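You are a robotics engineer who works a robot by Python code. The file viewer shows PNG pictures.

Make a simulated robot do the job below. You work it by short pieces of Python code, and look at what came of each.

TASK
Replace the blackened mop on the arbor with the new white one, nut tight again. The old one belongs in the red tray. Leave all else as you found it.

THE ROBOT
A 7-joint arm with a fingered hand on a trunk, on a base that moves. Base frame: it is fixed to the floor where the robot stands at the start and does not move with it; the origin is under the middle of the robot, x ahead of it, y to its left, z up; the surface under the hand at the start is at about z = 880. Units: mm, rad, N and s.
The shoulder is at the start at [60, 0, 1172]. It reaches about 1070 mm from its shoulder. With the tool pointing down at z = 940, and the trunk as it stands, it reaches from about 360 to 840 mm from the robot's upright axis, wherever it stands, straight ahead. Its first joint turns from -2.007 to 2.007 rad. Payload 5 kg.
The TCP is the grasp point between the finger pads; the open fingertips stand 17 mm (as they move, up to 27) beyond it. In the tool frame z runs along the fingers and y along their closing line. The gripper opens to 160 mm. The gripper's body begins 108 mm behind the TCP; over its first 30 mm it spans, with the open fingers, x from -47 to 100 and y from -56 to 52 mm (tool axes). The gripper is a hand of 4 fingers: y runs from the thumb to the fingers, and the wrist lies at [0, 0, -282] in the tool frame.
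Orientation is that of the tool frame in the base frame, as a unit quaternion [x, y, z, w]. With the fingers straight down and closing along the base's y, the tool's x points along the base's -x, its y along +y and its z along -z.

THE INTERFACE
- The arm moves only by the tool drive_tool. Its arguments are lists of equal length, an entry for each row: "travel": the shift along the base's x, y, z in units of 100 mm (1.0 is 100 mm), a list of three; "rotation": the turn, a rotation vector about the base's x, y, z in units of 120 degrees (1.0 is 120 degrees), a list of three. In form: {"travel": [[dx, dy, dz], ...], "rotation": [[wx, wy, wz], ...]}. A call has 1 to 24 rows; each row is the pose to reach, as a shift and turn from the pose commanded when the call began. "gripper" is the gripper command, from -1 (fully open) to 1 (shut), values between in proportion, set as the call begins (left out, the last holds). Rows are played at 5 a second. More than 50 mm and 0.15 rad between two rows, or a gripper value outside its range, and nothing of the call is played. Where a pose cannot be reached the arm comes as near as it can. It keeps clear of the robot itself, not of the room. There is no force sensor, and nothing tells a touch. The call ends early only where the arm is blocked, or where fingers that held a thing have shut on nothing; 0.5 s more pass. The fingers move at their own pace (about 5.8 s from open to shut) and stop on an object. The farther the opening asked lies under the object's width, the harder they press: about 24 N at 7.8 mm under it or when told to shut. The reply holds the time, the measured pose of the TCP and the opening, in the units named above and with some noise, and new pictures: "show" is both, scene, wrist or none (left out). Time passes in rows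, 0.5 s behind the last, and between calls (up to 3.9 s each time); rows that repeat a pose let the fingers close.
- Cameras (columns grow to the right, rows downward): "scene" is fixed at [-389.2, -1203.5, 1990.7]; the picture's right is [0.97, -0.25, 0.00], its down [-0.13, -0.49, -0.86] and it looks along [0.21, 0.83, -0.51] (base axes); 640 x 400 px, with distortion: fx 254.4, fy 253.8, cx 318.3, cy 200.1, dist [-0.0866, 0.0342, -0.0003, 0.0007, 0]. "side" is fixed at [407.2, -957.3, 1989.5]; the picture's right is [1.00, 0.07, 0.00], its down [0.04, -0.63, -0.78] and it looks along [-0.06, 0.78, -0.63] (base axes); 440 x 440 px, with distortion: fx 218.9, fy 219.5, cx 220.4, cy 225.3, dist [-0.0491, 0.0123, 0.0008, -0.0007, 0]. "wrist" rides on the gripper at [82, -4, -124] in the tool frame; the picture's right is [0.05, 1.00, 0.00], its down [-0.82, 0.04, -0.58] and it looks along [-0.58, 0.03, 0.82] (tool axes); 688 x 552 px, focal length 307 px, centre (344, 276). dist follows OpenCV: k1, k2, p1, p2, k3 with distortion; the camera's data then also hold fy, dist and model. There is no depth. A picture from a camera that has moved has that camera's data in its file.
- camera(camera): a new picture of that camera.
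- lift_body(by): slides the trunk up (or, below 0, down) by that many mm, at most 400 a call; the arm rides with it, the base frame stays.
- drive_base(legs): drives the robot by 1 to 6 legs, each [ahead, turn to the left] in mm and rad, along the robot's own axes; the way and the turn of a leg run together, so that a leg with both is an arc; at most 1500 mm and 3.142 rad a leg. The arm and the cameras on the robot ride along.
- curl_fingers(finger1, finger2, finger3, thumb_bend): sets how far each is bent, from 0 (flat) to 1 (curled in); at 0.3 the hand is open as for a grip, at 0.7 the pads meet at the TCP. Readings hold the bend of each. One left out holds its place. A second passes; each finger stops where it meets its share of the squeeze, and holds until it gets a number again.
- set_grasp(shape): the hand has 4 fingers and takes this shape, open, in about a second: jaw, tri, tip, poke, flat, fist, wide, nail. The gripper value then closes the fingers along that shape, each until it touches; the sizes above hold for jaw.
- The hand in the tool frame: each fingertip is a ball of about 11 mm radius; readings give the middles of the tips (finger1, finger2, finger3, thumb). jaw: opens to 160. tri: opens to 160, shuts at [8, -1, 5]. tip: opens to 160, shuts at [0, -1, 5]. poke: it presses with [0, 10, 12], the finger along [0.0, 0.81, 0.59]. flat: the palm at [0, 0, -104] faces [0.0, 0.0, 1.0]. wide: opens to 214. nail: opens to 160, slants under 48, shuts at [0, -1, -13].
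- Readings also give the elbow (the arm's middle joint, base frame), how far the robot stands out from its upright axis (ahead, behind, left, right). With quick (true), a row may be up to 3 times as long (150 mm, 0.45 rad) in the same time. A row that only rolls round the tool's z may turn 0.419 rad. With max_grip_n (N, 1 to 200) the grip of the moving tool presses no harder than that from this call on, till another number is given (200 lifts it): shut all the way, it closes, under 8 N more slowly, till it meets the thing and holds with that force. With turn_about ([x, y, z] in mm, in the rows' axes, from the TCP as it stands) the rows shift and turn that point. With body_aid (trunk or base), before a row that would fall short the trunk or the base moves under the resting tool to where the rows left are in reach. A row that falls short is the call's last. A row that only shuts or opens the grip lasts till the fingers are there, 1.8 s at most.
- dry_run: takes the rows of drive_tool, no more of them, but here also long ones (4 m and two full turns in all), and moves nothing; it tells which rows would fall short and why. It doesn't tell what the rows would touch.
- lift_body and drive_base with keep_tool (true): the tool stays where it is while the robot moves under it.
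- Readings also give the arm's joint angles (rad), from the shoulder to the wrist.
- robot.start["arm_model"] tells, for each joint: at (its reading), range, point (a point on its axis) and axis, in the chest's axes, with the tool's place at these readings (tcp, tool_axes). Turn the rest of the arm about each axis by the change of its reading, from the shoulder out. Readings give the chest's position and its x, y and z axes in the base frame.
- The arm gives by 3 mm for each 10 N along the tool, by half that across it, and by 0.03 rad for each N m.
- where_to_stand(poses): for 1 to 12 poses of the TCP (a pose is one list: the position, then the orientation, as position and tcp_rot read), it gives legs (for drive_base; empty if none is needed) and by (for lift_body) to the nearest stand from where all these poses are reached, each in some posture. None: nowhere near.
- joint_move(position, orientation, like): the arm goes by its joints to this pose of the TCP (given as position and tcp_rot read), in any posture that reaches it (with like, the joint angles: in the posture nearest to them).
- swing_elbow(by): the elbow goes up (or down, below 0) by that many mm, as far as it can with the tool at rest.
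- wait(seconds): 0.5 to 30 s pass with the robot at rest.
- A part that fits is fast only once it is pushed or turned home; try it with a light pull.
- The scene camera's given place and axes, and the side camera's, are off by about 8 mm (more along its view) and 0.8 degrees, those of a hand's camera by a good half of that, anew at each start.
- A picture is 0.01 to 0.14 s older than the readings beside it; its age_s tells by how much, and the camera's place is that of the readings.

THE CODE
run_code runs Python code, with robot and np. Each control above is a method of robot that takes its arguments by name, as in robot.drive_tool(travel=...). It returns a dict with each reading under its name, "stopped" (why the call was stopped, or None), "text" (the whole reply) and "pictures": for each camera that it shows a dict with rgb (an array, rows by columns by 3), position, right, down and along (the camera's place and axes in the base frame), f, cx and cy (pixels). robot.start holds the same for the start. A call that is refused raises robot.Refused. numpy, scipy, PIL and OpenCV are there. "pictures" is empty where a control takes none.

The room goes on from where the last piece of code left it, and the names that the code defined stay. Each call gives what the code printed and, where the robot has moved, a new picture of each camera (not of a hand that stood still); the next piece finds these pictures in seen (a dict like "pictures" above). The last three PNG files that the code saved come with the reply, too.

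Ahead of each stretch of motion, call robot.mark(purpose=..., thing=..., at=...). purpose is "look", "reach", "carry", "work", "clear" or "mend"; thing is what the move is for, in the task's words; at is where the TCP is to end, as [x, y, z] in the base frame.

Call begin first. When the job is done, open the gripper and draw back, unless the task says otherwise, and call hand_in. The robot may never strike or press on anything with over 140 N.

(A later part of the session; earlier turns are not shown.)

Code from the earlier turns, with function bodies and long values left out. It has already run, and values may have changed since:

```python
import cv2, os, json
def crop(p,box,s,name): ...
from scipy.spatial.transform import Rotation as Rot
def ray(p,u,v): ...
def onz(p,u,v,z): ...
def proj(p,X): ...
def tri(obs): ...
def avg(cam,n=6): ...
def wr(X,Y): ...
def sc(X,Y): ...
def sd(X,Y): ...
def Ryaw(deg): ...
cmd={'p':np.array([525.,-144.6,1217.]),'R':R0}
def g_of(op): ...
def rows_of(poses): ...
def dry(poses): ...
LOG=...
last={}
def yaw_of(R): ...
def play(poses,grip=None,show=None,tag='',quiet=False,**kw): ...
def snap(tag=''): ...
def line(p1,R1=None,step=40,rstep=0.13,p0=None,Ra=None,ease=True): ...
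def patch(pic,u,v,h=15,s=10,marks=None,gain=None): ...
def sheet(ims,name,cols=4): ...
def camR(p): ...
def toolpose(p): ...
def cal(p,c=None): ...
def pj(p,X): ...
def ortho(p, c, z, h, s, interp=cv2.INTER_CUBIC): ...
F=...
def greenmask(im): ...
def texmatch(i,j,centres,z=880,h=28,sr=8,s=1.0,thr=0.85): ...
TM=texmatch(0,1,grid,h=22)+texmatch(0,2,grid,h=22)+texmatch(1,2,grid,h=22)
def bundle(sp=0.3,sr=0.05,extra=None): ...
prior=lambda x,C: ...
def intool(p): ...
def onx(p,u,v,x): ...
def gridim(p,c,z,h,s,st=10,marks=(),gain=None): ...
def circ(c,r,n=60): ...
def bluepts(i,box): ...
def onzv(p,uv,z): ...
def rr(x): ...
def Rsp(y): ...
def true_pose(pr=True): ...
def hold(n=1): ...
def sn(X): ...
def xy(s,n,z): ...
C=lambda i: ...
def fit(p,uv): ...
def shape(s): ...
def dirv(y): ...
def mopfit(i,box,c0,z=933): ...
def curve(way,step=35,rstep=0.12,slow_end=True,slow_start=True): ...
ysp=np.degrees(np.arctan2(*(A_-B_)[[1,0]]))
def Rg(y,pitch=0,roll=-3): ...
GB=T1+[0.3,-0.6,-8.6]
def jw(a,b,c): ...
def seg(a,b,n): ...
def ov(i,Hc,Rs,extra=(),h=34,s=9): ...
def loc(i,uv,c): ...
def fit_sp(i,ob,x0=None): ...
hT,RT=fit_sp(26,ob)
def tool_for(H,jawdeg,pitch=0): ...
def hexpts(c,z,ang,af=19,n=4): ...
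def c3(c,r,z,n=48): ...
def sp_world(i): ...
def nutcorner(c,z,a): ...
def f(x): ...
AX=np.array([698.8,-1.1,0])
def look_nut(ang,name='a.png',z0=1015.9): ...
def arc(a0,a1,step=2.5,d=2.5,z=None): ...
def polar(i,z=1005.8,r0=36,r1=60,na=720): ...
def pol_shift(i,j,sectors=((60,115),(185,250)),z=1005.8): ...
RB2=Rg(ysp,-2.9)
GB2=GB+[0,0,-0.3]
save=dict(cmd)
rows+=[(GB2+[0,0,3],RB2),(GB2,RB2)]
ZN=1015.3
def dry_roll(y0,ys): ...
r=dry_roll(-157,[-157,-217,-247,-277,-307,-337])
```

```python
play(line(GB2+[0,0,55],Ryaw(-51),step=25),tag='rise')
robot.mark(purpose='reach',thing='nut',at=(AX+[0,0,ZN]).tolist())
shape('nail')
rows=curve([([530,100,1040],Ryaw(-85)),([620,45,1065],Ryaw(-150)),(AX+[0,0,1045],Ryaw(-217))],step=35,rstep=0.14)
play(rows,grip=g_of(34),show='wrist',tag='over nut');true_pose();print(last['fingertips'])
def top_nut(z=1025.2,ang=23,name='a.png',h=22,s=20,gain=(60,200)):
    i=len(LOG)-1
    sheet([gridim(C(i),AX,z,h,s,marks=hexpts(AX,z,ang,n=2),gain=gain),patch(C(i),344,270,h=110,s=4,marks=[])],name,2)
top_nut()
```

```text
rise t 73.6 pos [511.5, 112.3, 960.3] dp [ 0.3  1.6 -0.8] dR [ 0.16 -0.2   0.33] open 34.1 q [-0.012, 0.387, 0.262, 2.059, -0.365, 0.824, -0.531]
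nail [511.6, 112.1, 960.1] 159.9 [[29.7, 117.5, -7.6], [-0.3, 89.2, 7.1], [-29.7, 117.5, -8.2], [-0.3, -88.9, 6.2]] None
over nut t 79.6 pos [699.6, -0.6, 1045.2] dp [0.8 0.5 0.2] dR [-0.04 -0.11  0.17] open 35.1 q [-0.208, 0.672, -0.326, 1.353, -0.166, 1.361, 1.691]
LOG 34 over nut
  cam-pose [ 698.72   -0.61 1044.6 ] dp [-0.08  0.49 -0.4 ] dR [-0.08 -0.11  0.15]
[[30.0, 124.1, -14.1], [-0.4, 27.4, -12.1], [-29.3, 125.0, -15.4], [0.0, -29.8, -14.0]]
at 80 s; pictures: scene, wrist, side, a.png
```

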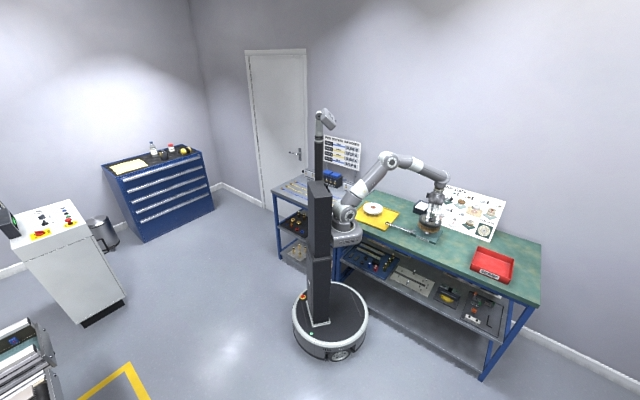

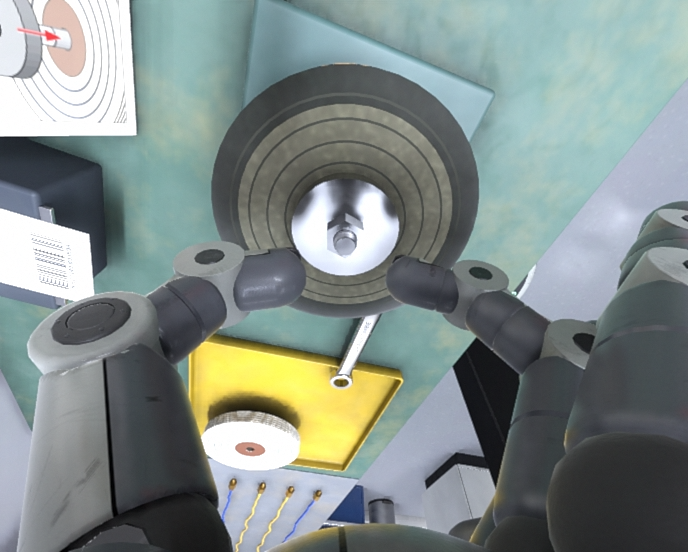

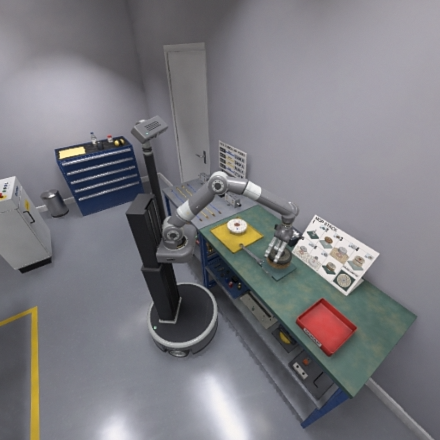

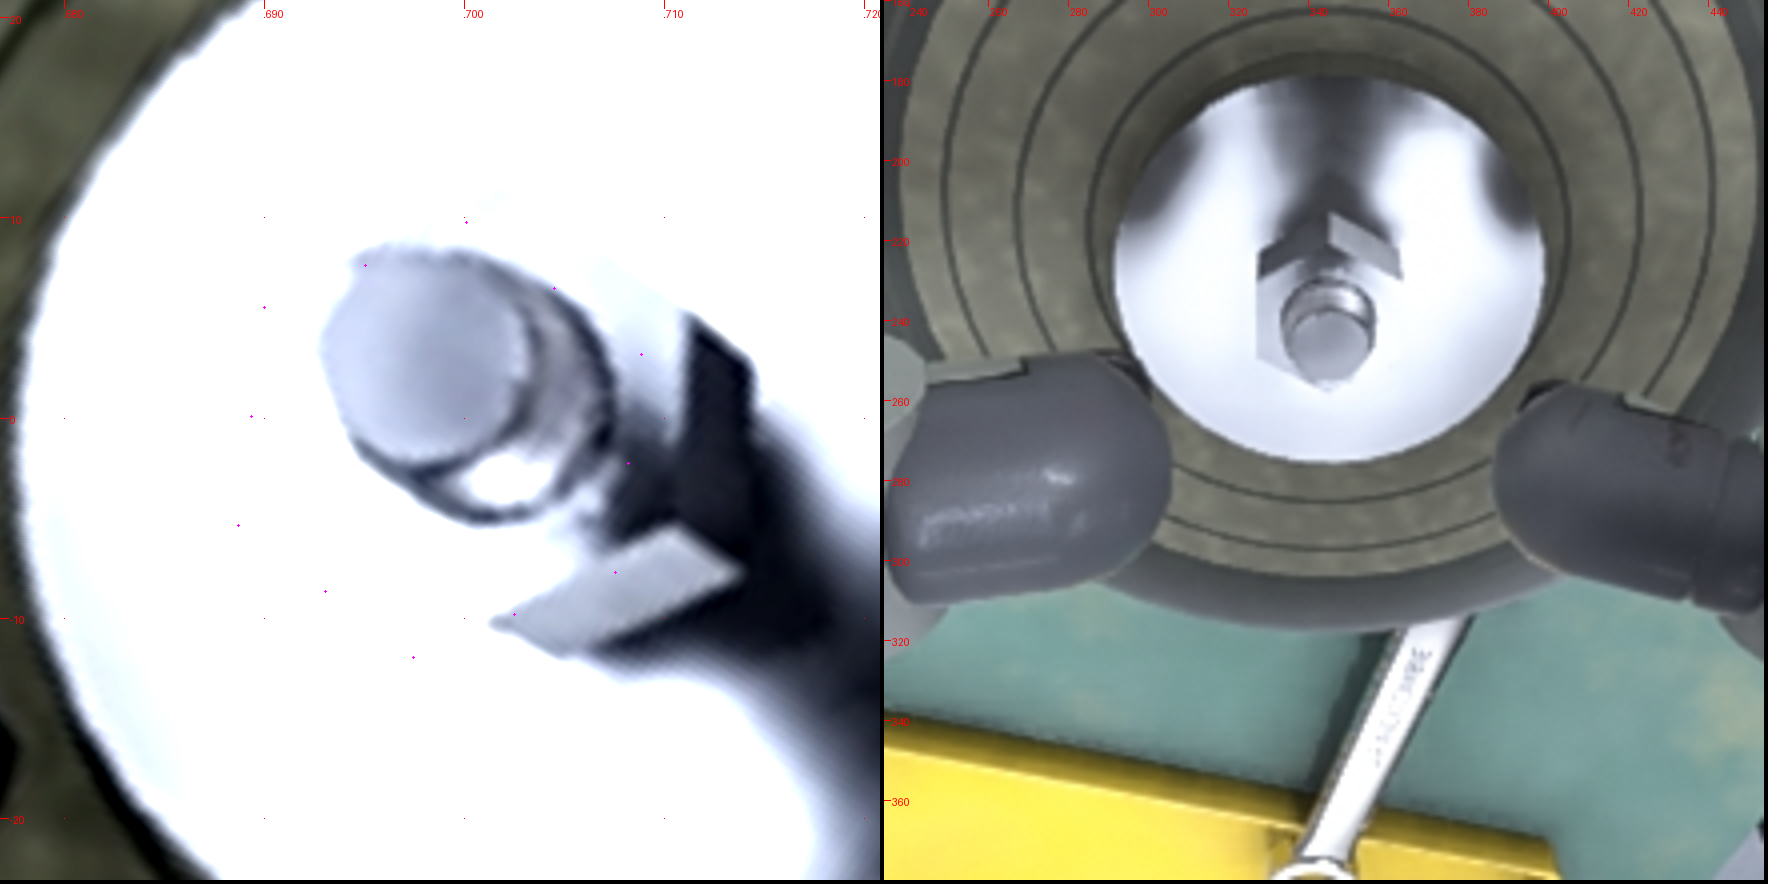

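```python
from scipy.optimize import minimize
from scipy.ndimage import map_coordinates
def ringfit(i,c0=None,z=1005.8,rs=(33.94,43.95,53.92)):
    p=C(i);g=p['rgb'].astype(np.float32).mean(2);rid=(cv2.GaussianBlur(g,(0,0),2.0)-cv2.GaussianBlur(g,(0,0),0.7))/cv2.GaussianBlur(g,(0,0),2.0);rid=np.clip(rid,-.1,.2)
    a=np.linspace(0,2*np.pi,240,endpoint=False);c0=AX if c0 is None else c0
    def f(x):
        X=np.concatenate([np.c_[x[0]+x[2]*r*np.cos(a),x[1]+x[2]*r*np.sin(a),z+0*a] for r in rs]);uv=pj(p,X)-.5
        return -map_coordinates(rid,[uv[:,1],uv[:,0]],order=1).mean()
    st=min(([c0[0]+dx,c0[1]+dy,1] for dx in np.arange(-4,4.1,.5) for dy in np.arange(-4,4.1,.5)),key=f)
    s=minimize(f,st,method='Nelder-Mead',options=dict(initial_simplex=np.array(st)+np.r_[np.zeros((1,3)),np.diag([.3,.3,.005])],xatol=.005,fatol=1e-7))
    return s.x,-s.fun
F['mop']={}
for i in(0,1,27,28,29,30,31,34):
    x_,sc_=ringfit(i);print(i,x_.round(3).tolist(),round(sc_,3));F['mop'][i]=tuple(pj(C(i),[x_[0],x_[1],1005.8]))
F['stud'].update({27:(355.2,446),28:(350.3,439.8),29:(343.8,426.8),30:(344.2,428.2),31:(344.2,425.7),34:(345.2,245.8)})
ims=[patch(C(i),*pj(C(i),X),h=12,s=12) for i,X in((34,[680.8,-124.6,902]),(29,[573.6,14.9,901.8]),(30,[573.6,14.9,901.8]),(31,[680.8,-124.6,902]),(7,[573.6,14.9,901.8]),(7,[680.8,-124.6,902]),(8,[573.6,14.9,901.8]),(13,[573.6,14.9,901.8]))]
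sheet(ims,'a.png',4)
```

```text
0 [699.529, -0.369, 1.008] 0.05
1 [698.773, -0.803, 1.005] 0.045
27 [697.707, -0.564, 1.008] 0.068
28 [699.075, -0.614, 1.01] 0.077
29 [700.341, -1.928, 1.021] 0.078
30 [698.869, -1.745, 1.007] 0.077
31 [699.706, -1.571, 1.01] 0.076
34 [701.402, 0.762, 1.014] 0.105
at 80 s; pictures: a.png
```

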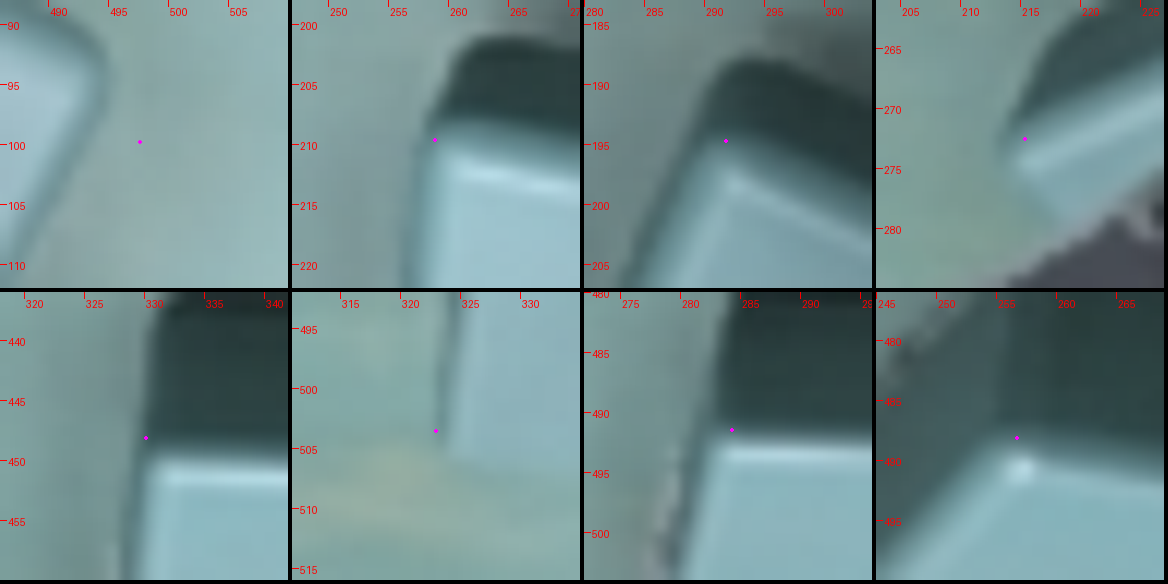

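```python
F['plateR'].update({34:(495,93.8),31:(213.2,273.3),7:(323.8,506)})
F['plateL'].update({29:(258.5,208.8),30:(291,194),7:(330,450),8:(283,492),13:(255,488.5)})
prior=lambda x,C:(x[:3]-[-3.2,2,2.4])/np.array([.7,1.2,1.5])
TM=TM[::3]
x=bundle(sp=0.7,sr=0.08,extra=prior)
```

```text
cal [ -2.59   3.04   3.95  -0.     0.07  -0.13 882.58] sd [0.58 1.29 1.77 0.07 0.09 0.1  2.19] rms 0.34
[[-0.   -0.12  0.14  0.02 -0.03 -0.02]
 [-0.5   0.12 -0.04 -0.02 -0.   -0.02]
 [-0.25  0.01 -0.34  0.01 -0.03  0.02]
 [-0.27 -0.66  0.3   0.09 -0.03  0.03]
 [ 0.17 -0.03  0.05  0.01  0.02 -0.01]
 [ 0.29  0.23 -0.07 -0.02  0.02 -0.02]
 [ 0.17  0.38 -0.07 -0.03  0.01 -0.  ]
 [-0.18  0.17 -0.05 -0.01 -0.01  0.  ]
 [-0.13 -0.31  0.49  0.02 -0.    0.01]
 [ 0.5   0.07 -0.32 -0.    0.02 -0.01]
 [ 0.23  0.45  0.19 -0.03  0.02 -0.01]
 [ 0.42 -0.05  0.1  -0.02  0.01  0.04]]
plateL [575.2  15.5 902.5] 0.5
plateR [ 683.7 -123.6  903.5] 0.5
tipA [440.7 170.5 894. ] 0.6
tipB [454.3 187.7 893.6] 0.1
nine [408.8 221.  893.6] 0.5
stud [ 699.9    0.  1032.8] 0.3
sheetc [1079.1 -201.5  885.8] 0.0
sheetd [1075.5 -182.7  905. ] 0.0
red [1034.1 -407.6  936.1] 0.2
mop [ 699.6    0.3 1007. ] 0.4
at 80 s; pictures: none, as the robot has not moved
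```

```python
CAL=x[:6];AX=np.array([699.9,0.2,0]);ZF=1016.6;ZN=1016.0
def roll(y0,y1,z0=None,z1=None,step=23.5):
    z0=cmd['p'][2] if z0 is None else z0;z1=z0 if z1 is None else z1
    n=int(np.ceil(abs(y1-y0)/step+1));w=np.ones(n);w[0]=.5;w[-1]=.5;t=np.cumsum(w)/w.sum()
    return [(np.array([cmd['p'][0],cmd['p'][1],z0+(z1-z0)*a]),Ryaw(y0+(y1-y0)*a)) for a in t],y0+(y1-y0)*t
def do_roll(y0,y1,dz=0,step=23.5,**kw):
    rows,ys=roll(y0,y1,z1=cmd['p'][2]+dz,step=step)
    T=[((p-cmd['p'])/100).tolist() for p,R in rows];Wv=[[0,0,float((y-y0)/120)] for y in ys]
    tag=kw.pop('tag','roll');r=robot.drive_tool(travel=T,rotation=Wv,**kw);last.clear();last.update(r)
    if r['stopped']:
        print('STOPPED',r['text']);cmd['p']=np.array(r['position']);cmd['R']=Rot.from_quat(r['tcp_rot'])
    else: cmd['p'],cmd['R']=rows[-1]
    print(tag,'t',r['time_s'],'dp',np.array(r['position'])-cmd['p'],'dR',np.degrees((Rot.from_quat(r['tcp_rot'])*cmd['R'].inv()).as_rotvec()),'open',r['opening'],'q7',r['joint angles'][6],r['fingertips'][1::2])
    if kw.get('show'): snap(tag)
    return r
robot.mark(purpose='reach',thing='nut',at=(AX+[0,0,ZN]).tolist())
play([(AX+[0,0,z],Ryaw(-215)) for z in(1038,1028,1020,ZN)],show='wrist',tag='around nut');true_pose()
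robot.mark(purpose='work',thing='nut',at=(AX+[0,0,ZN]).tolist())
play(hold(),grip=1,max_grip_n=14,show='wrist',tag='pinch');true_pose();print(last['fingertips'])
sheet([patch(L['pic'],344,275,h=70,s=6,marks=[]) for L in LOG[-2:]],'a.png',2)
```

```text
around nut t 80.7 pos [701.8, 1.4, 1015.1] dp [ 1.9  1.2 -0.9] dR [-0.07  0.14 -0.02] open 35.1 q [-0.202, 0.705, -0.312, 1.374, -0.138, 1.297, 1.677]
LOG 35 around nut
  cam-pose [ 700.8     2.5  1015.33] dp [ 0.9   2.3  -0.67] dR [0.11 0.04 0.07]
pinch t 82.6 pos [700.9, -0.2, 1017.3] dp [ 1.  -0.4  1.3] dR [-0.11  0.03 -0.02] open 14.7 q [-0.202, 0.703, -0.312, 1.374, -0.138, 1.297, 1.679]
LOG 36 pinch
  cam-pose [ 701.06    2.09 1017.12] dp [1.16 1.89 1.12] dR [ 0.06 -0.1  -0.  ]
[[29.7, 118.1, -8.9], [0.3, 17.4, -12.3], [-30.5, 118.6, -8.9], [-0.7, -18.6, -14.7]]
at 83 s; pictures: scene, wrist, side, a.png
```

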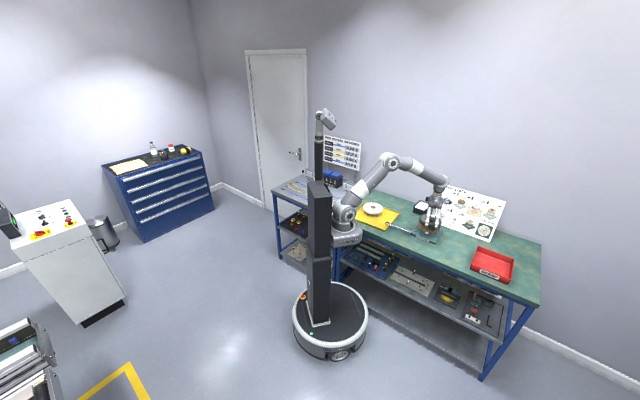

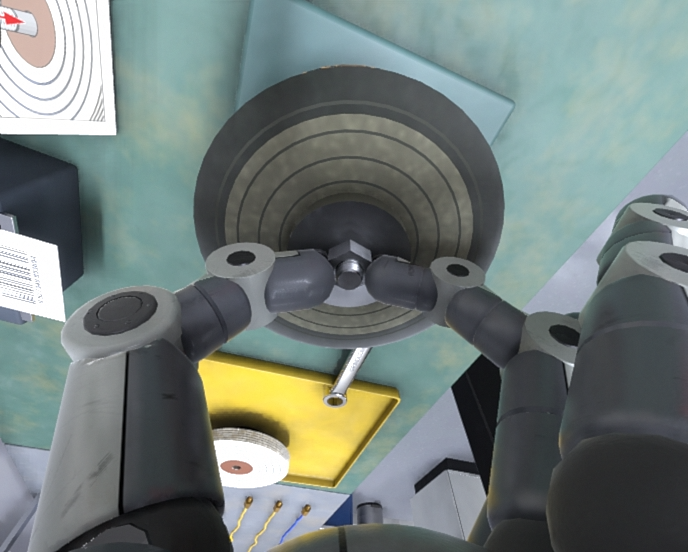

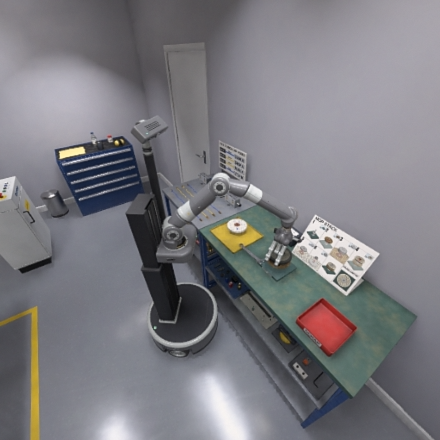

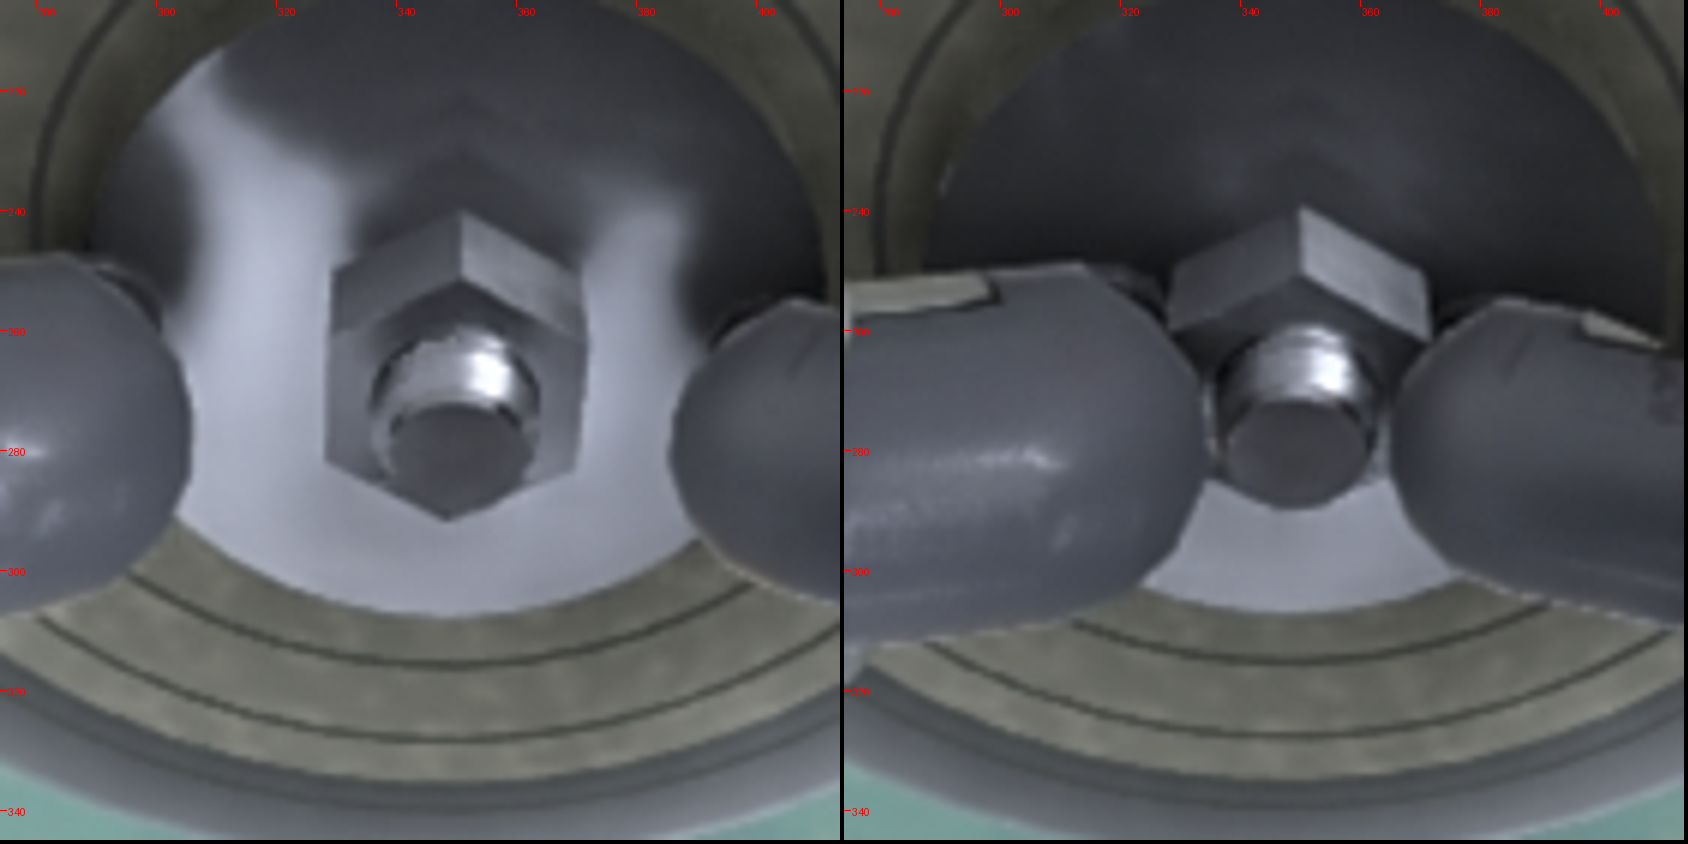

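```python
do_roll(-215,75,show='wrist',tag='stroke1');true_pose()
sheet([patch(L['pic'],344,275,h=70,s=6,marks=[]) for L in LOG[-2:]],'a.png',2)
```

```text
stroke1 t 85.8 dp [0.1 0.  1.9] dR [ 0.14 -0.18  0.05] open 14.4 q7 -2.953 [[-0.1, 17.2, -13.4], [-0.7, -18.6, -14.7]]
LOG 37 stroke1
  cam-pose [ 700.22    0.51 1016.95] dp [0.32 0.31 0.95] dR [ 0.09 -0.11  0.16]
at 86 s; pictures: scene, wrist, side, a.png
```

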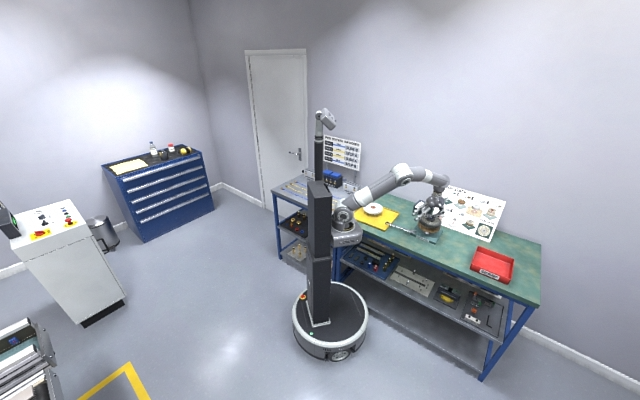

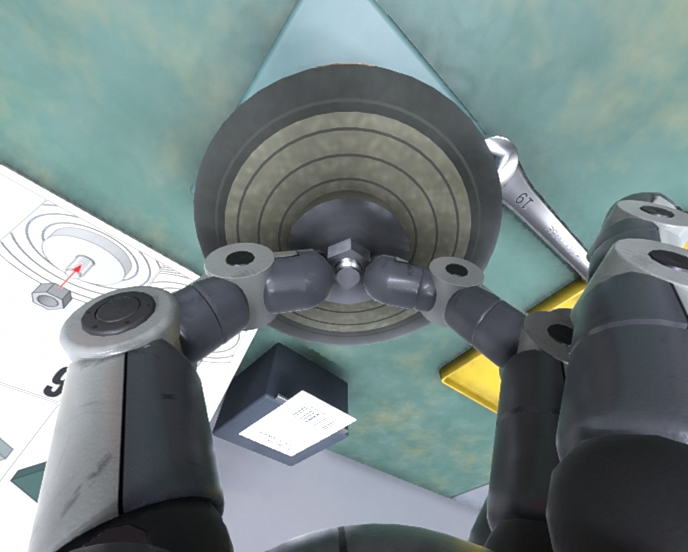

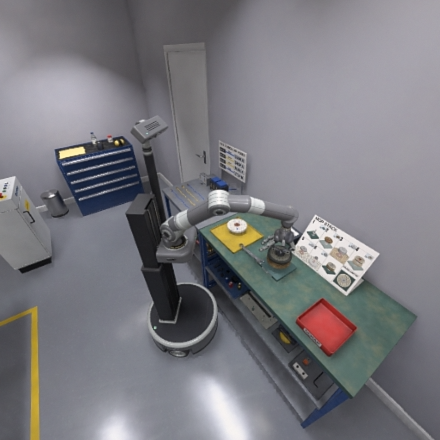

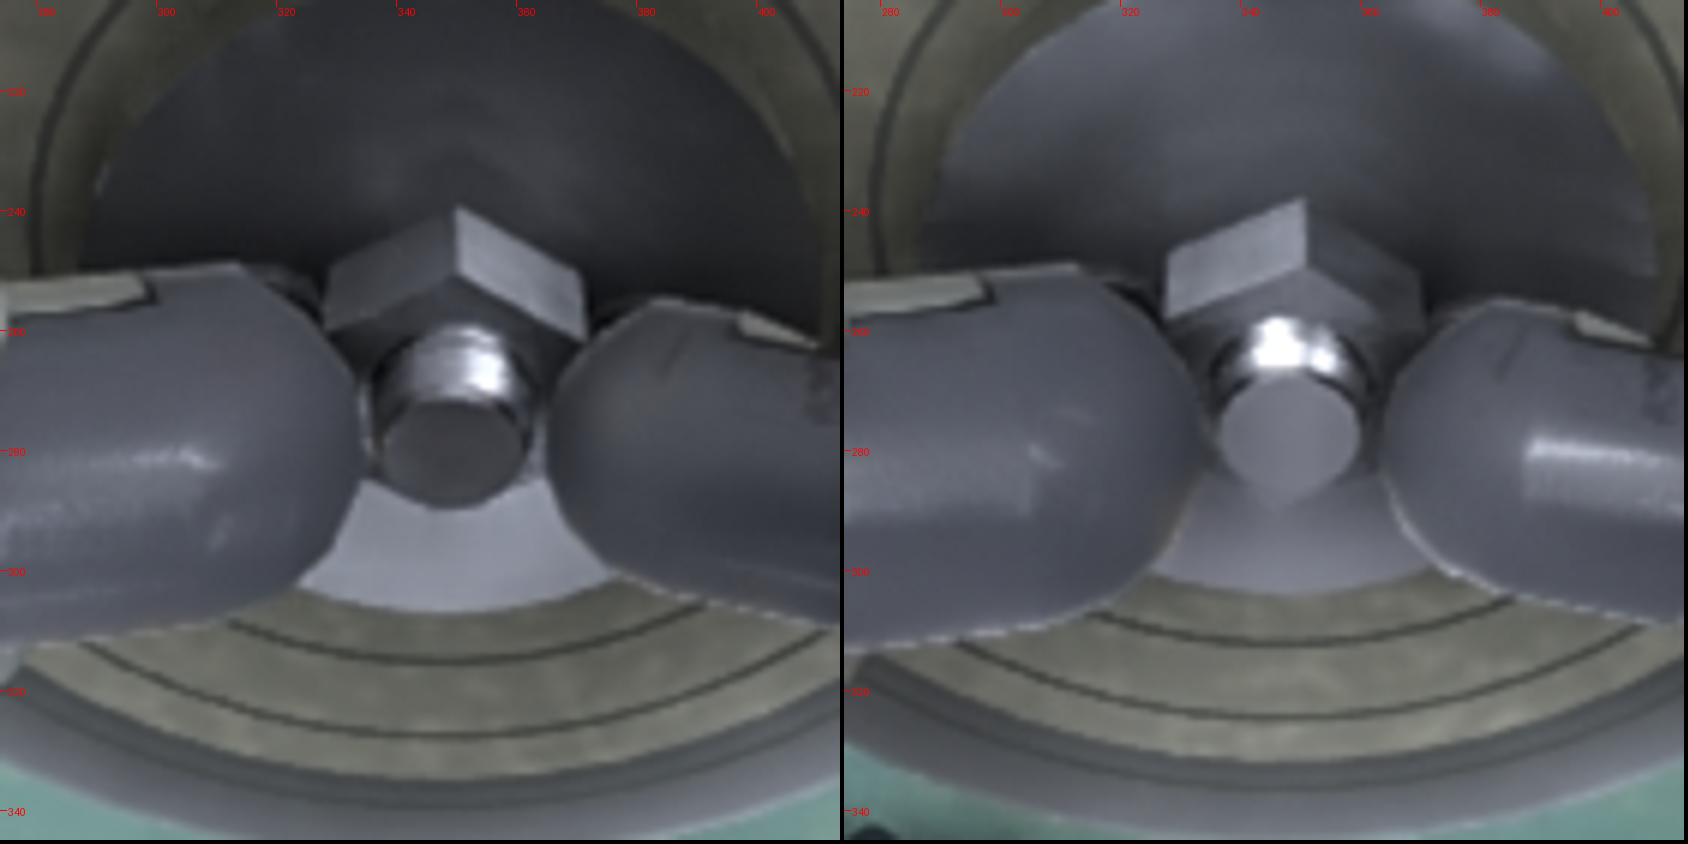

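```python
turned=50+290
def regrip(y_from,y_to,z):
    play(hold(),grip=g_of(30),quiet=True)
    try: do_roll(y_from,y_to,dz=z-cmd['p'][2],tag='back')
    except robot.Refused as e:
        print('refused',e);do_roll(y_from,y_to,tag='back')
    play([(np.array([cmd['p'][0],cmd['p'][1],z]),cmd['R'])],grip=1,quiet=True);print('  grip',last['time_s'],last['opening'])
regrip(75,-225,ZN)
try: do_roll(-225,65,dz=1.4,show='wrist',tag='stroke2');ROLLZ=True
except robot.Refused as e:
    print('refused',e);ROLLZ=False;do_roll(-225,65,show='wrist',tag='stroke2')
turned+=290;print(last['text'])
sheet([patch(L['pic'],344,275,h=70,s=6,marks=[]) for L in LOG[-2:]],'a.png',2)
```

```text
back t 90.4 dp [ 0.4 -0.6  0.6] dR [ 0.15  0.06 -0.18] open 29.4 q7 1.833 [[0.2, 24.7, -11.9], [0.6, -27.8, -14.4]]
  grip 92.1 13.7
stroke2 t 95.3 dp [0.7 0.5 1.2] dR [0.   0.   0.09] open 12.5 q7 -2.791 [[0.0, 16.8, -12.8], [-1.0, -19.1, -14.2]]
LOG 38 stroke2
time_s: 95.3
position: [700.6, 0.7, 1018.6]
tcp_rot: [-0.538, 0.843, 0.0, 0.0]
opening: 12.5
shape: nail
bend: [0.27, 0.72, 0.28, 0.58]
fingertips: [[30.6, 93.8, 4.1], [0.0, 16.8, -12.8], [-29.9, 93.9, 4.3], [-1.0, -19.1, -14.2]]
joint angles: [0.412, 0.773, 0.661, 1.374, -0.876, 1.368, -2.791]
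elbow: [339.2, -96.6, 1425.2]
joints allow a turn about the tool's z of: [6.283, -0.349]
trunk travel left (down, up): [-781.0, 209.0]
robot x, y, heading: [-1.4, -1.6, -0.0]
stands out: [785.0, 302.0, 345.0, 345.0]
chest position: [-0.7, -0.1, 1169.7]
chest axes: [[1.0, 0.0, 0.0004], [0.0, 1.0, 0.0002], [-0.0004, -0.0002, 1.0]]
at 95 s; pictures: scene, wrist, side, a.png
```

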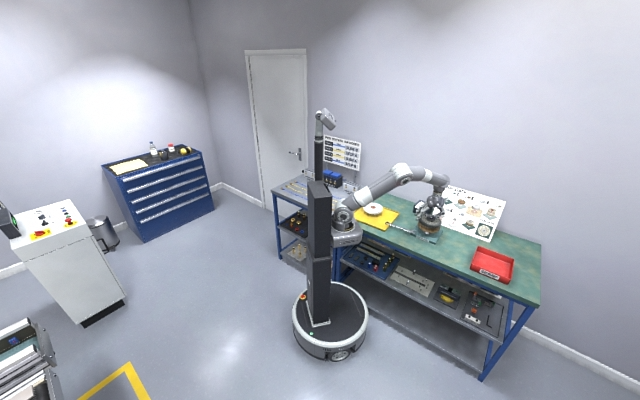

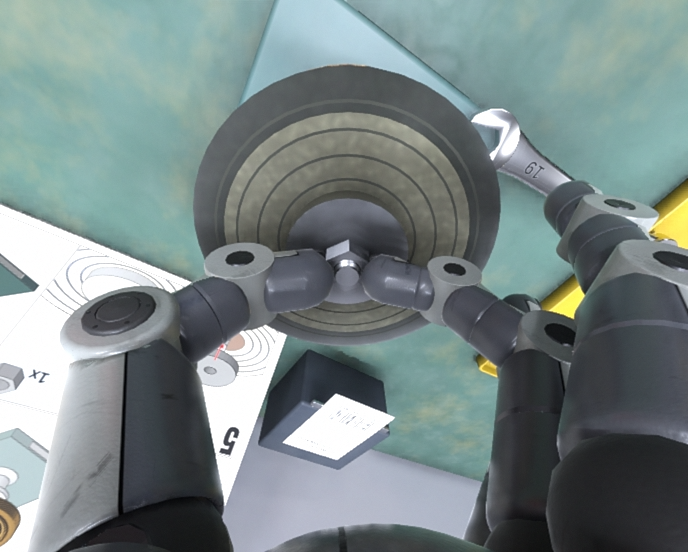

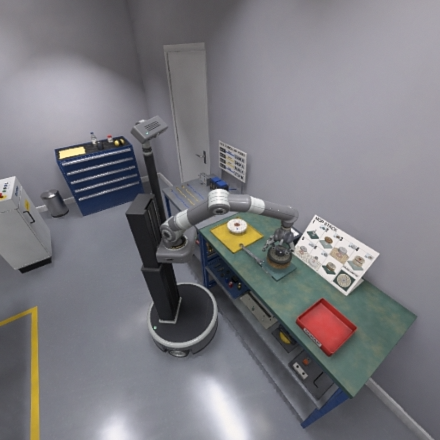

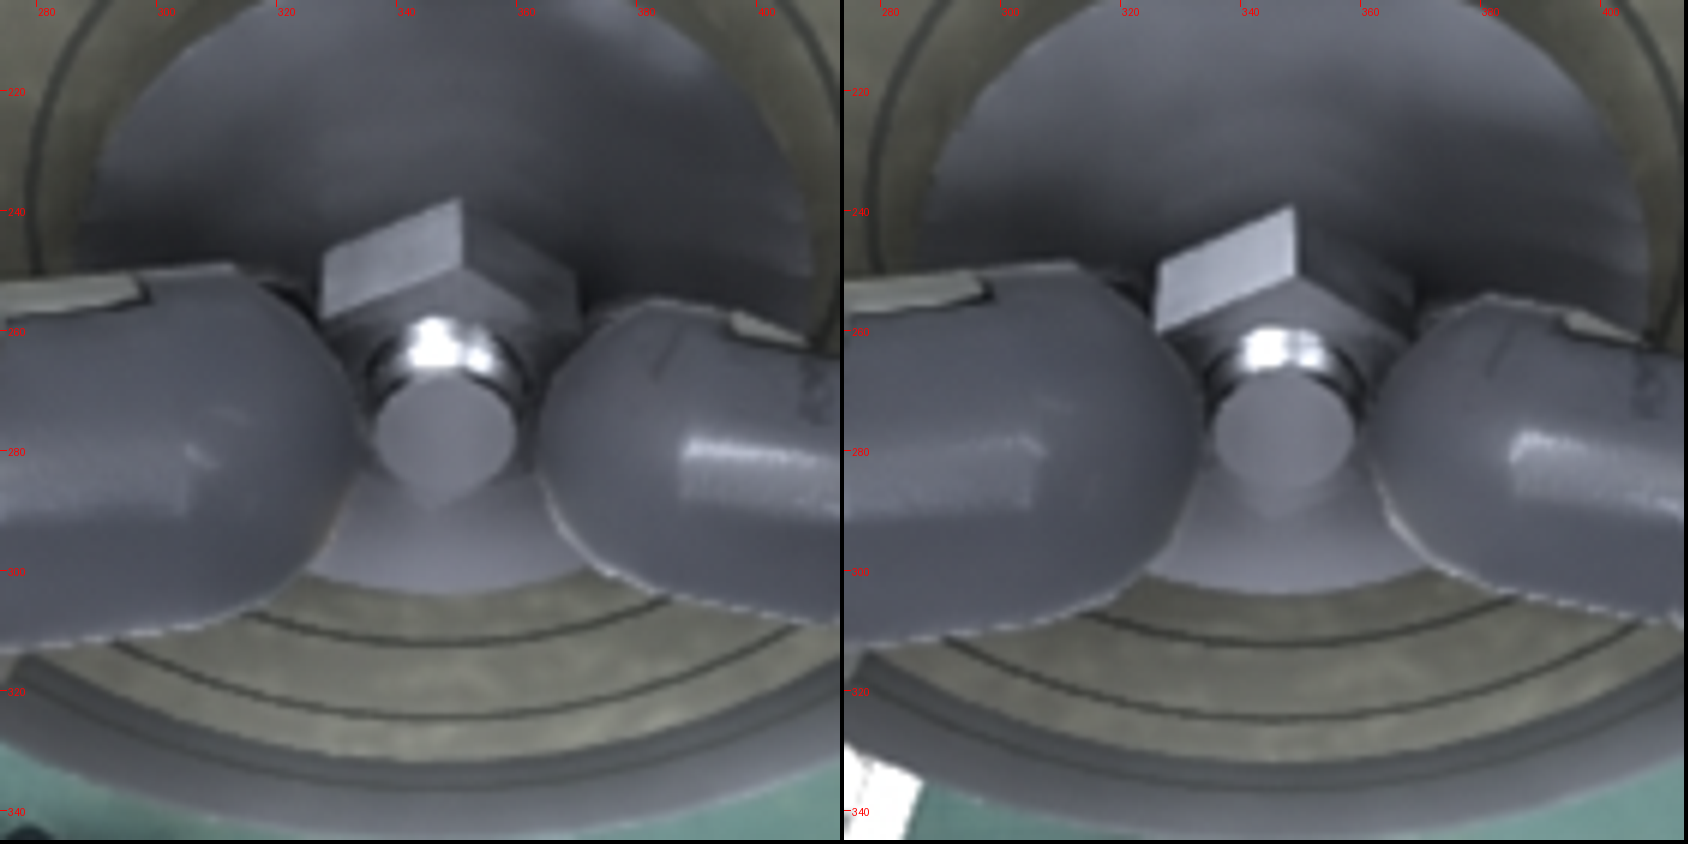

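```python
def rise(): return turned/360*1.75
def unscrew(z,extra=1.5,tag=''):
    global turned
    regrip(65,-235,z);do_roll(-235,65,dz=1.46+extra,show='wrist',tag=tag);turned+=300;print('rise',round(rise(),1),last['fingertips'][0]);true_pose()
unscrew(ZN+0.5,tag='stroke3');unscrew(ZN+0.8,tag='stroke4')
sheet([patch(L['pic'],344,275,h=70,s=6,marks=[]) for L in LOG[-2:]],'a.png',2)
```

```text
back t 100.0 dp [-0.1  1.  -0.7] dR [-0.05  0.15 -0.18] open 30.4 q7 2.0 [[-0.1, 26.0, -12.4], [-0.1, -28.4, -14.1]]
  grip 101.7 13.5
stroke3 t 105.0 dp [-1.6   1.    1.94] dR [ 0.06 -0.1   0.5 ] open 11.7 q7 -2.786 [[0.1, 15.8, -12.5], [0.0, -19.0, -13.8]]
LOG 39 stroke3
rise 4.5 [30.6, 93.7, 3.8]
  cam-pose [ 698.59    1.27 1019.71] dp [-1.31  1.07  0.25] dR [-0.1  -0.08  0.41]
back t 109.8 dp [ 0.9 -0.2 -0.6] dR [-0.2   0.11 -0.28] open 31.0 q7 2.012 [[-0.4, 26.0, -11.6], [-0.1, -27.9, -14.0]]
  grip 111.5 14.2
stroke4 t 114.8 dp [-0.1   0.1   1.34] dR [ 0.06 -0.1   0.25] open 12.9 q7 -2.784 [[-0.6, 16.6, -11.7], [-0.3, -20.5, -14.2]]
LOG 40 stroke4
rise 6.0 [29.6, 94.6, 4.3]
  cam-pose [ 700.11   -0.42 1019.99] dp [ 0.21 -0.62  0.23] dR [ 0.01 -0.14  0.33]
at 115 s; pictures: scene, wrist, side, a.png
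```

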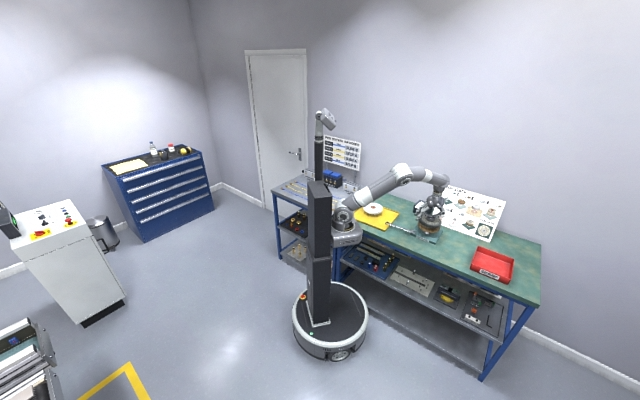

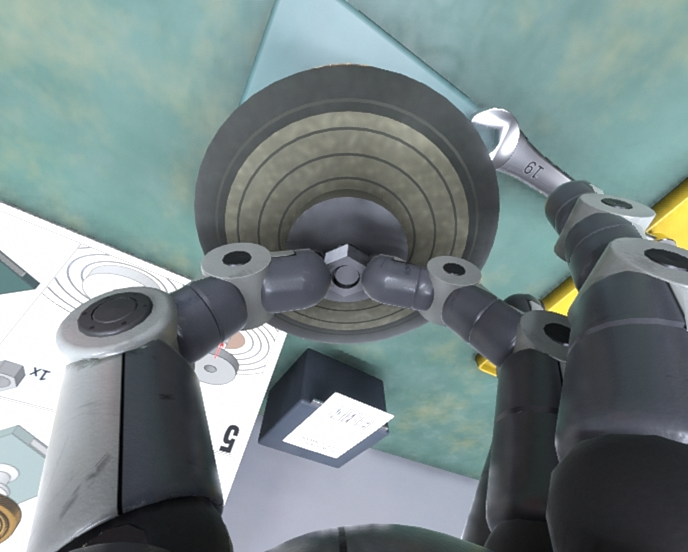

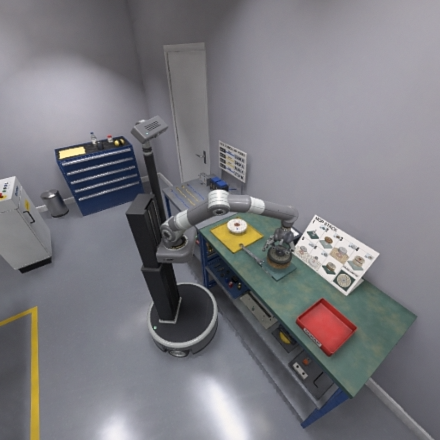

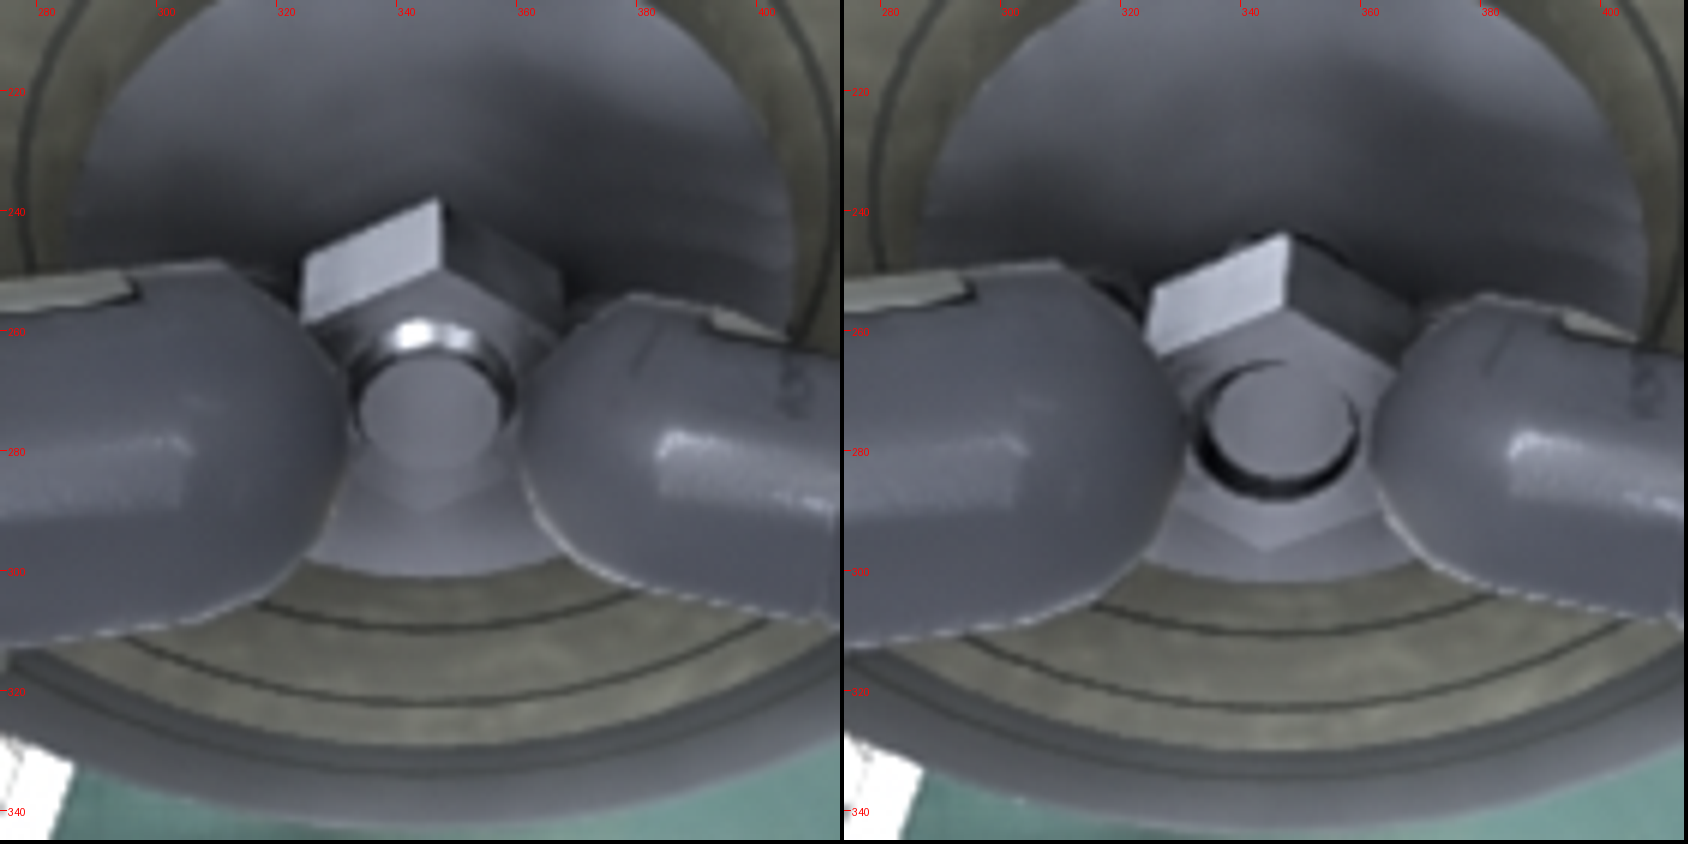

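```python
NUTP=xy(690,-60,0)
robot.mark(purpose='carry',thing='nut',at=(NUTP+[0,0,882]).tolist())
z=cmd['p'][2]
play([(AX+[0,0,z+h],cmd['R']) for h in(2,5,9,14,20)],show='wrist',tag='nut off');true_pose();print(last['fingertips'])
sheet([patch(L['pic'],344,275,h=70,s=6,marks=[]) for L in LOG[-2:]],'a.png',2)
```

```text
nut off t 116.1 pos [701.3, 0.4, 1040.1] dp [1.4 0.2 0.3] dR [ 0.04  0.16 -0.  ] open 12.9 q [0.422, 0.757, 0.686, 1.351, -0.892, 1.422, -2.81]
LOG 41 nut off
  cam-pose [ 701.31   -0.24 1039.76] dp [ 1.41 -0.44 -0.  ] dR [ 0.01 -0.07 -0.07]
[[29.6, 94.6, 4.3], [-0.6, 16.6, -11.7], [-30.5, 94.4, 3.6], [-0.3, -20.5, -14.2]]
at 116 s; pictures: scene, wrist, side, a.png
```

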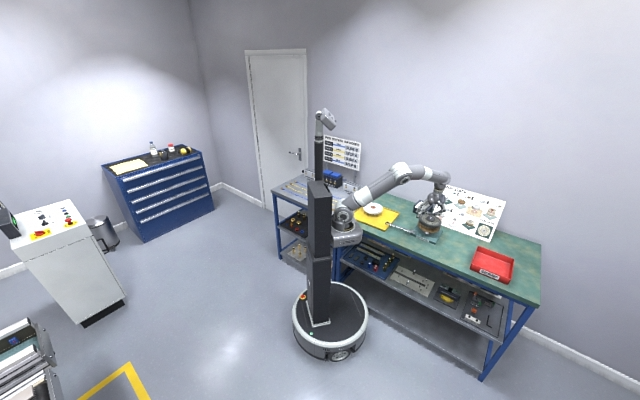

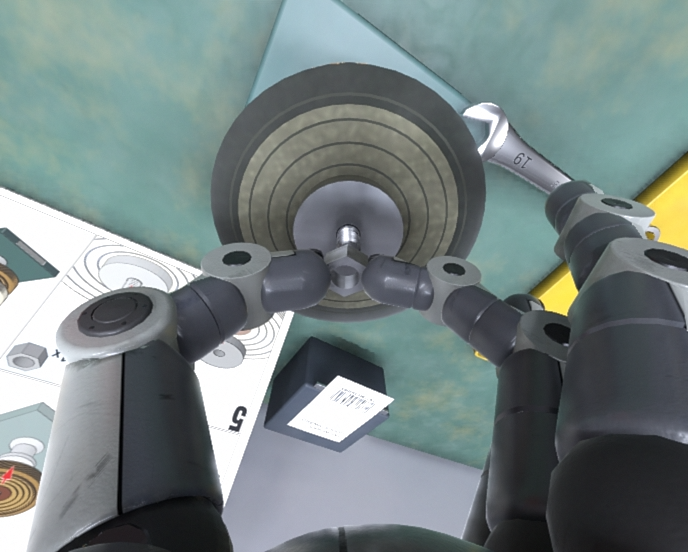

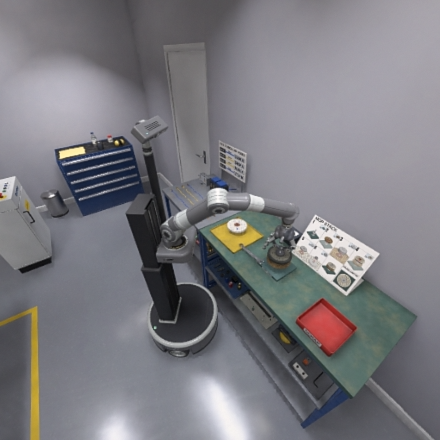

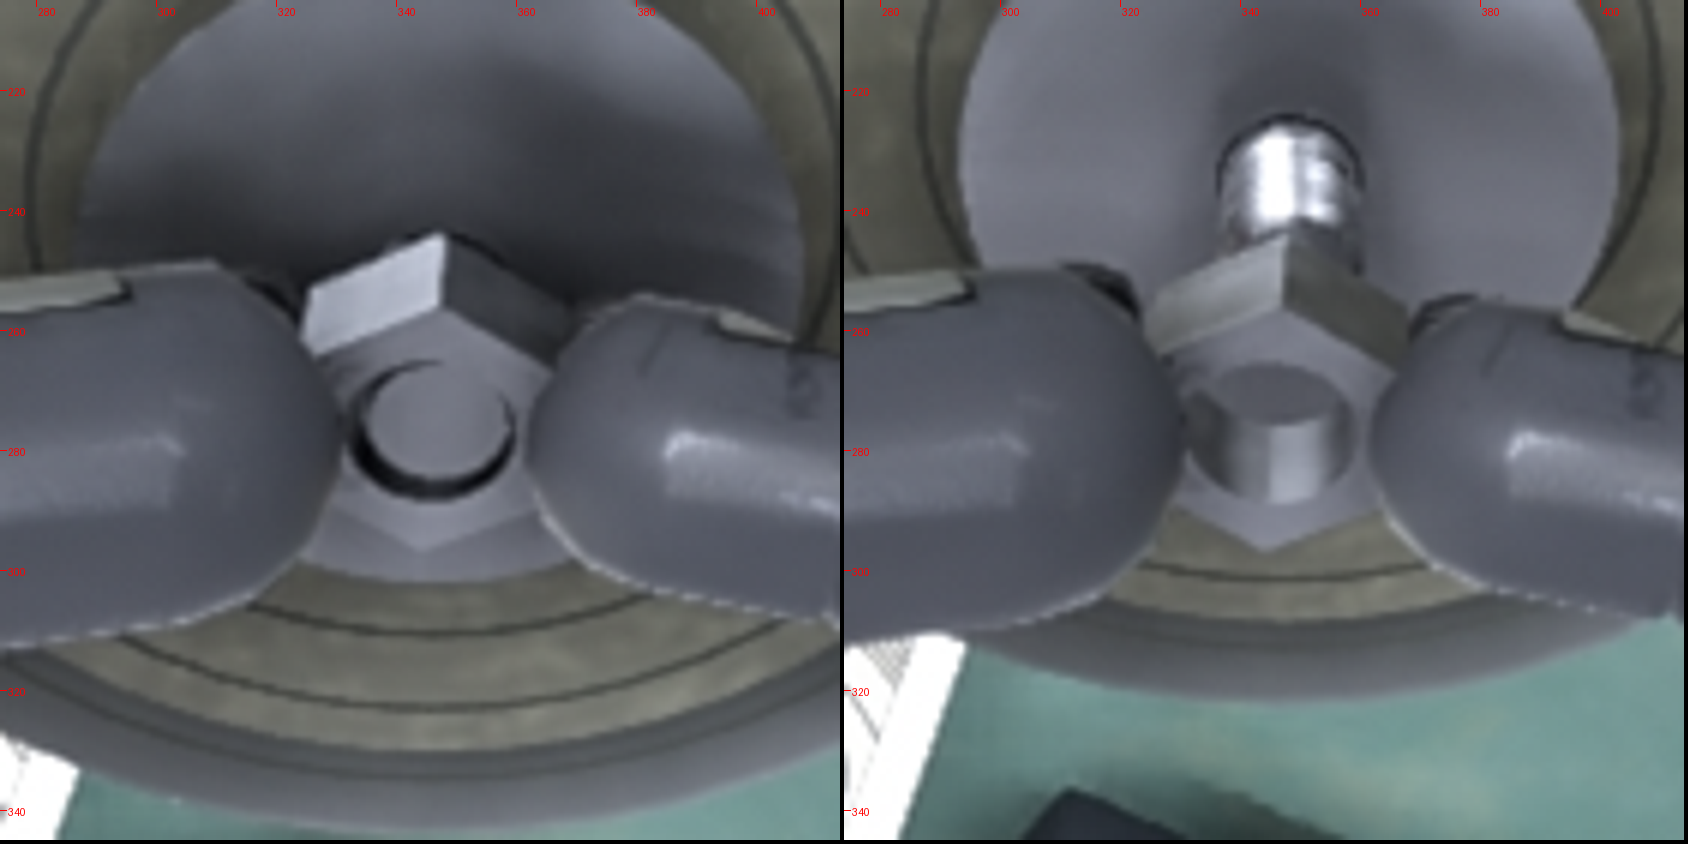

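```python
YB=38.4
rows=curve([(xy(560,30,1048),Ryaw(55)),(xy(650,-50,1020),Ryaw(YB)),(xy(688,-60,950),None),(NUTP+[0,0,901],None)],step=32)
play(rows,show='wrist',tag='nut hover');true_pose();print(last['fingertips'],last['bend'])
```

```text
nut hover t 119.1 pos [691.3, -229.9, 902.1] dp [0.6 0.  1.1] dR [-0.07 -0.15  0.14] open 12.9 q [0.658, 0.97, 0.527, 1.288, -0.838, 1.19, -2.623]
LOG 42 nut hover
  cam-pose [ 690.69 -229.2   900.6 ] dp [-0.06  0.72 -0.4 ] dR [-0.04 -0.13  0.15]
[[29.6, 94.6, 4.3], [0.1, 17.3, -11.9], [-29.5, 93.9, 4.2], [-0.3, -20.5, -14.2]] [0.27, 0.72, 0.27, 0.57]
at 119 s; pictures: scene, wrist, side
```

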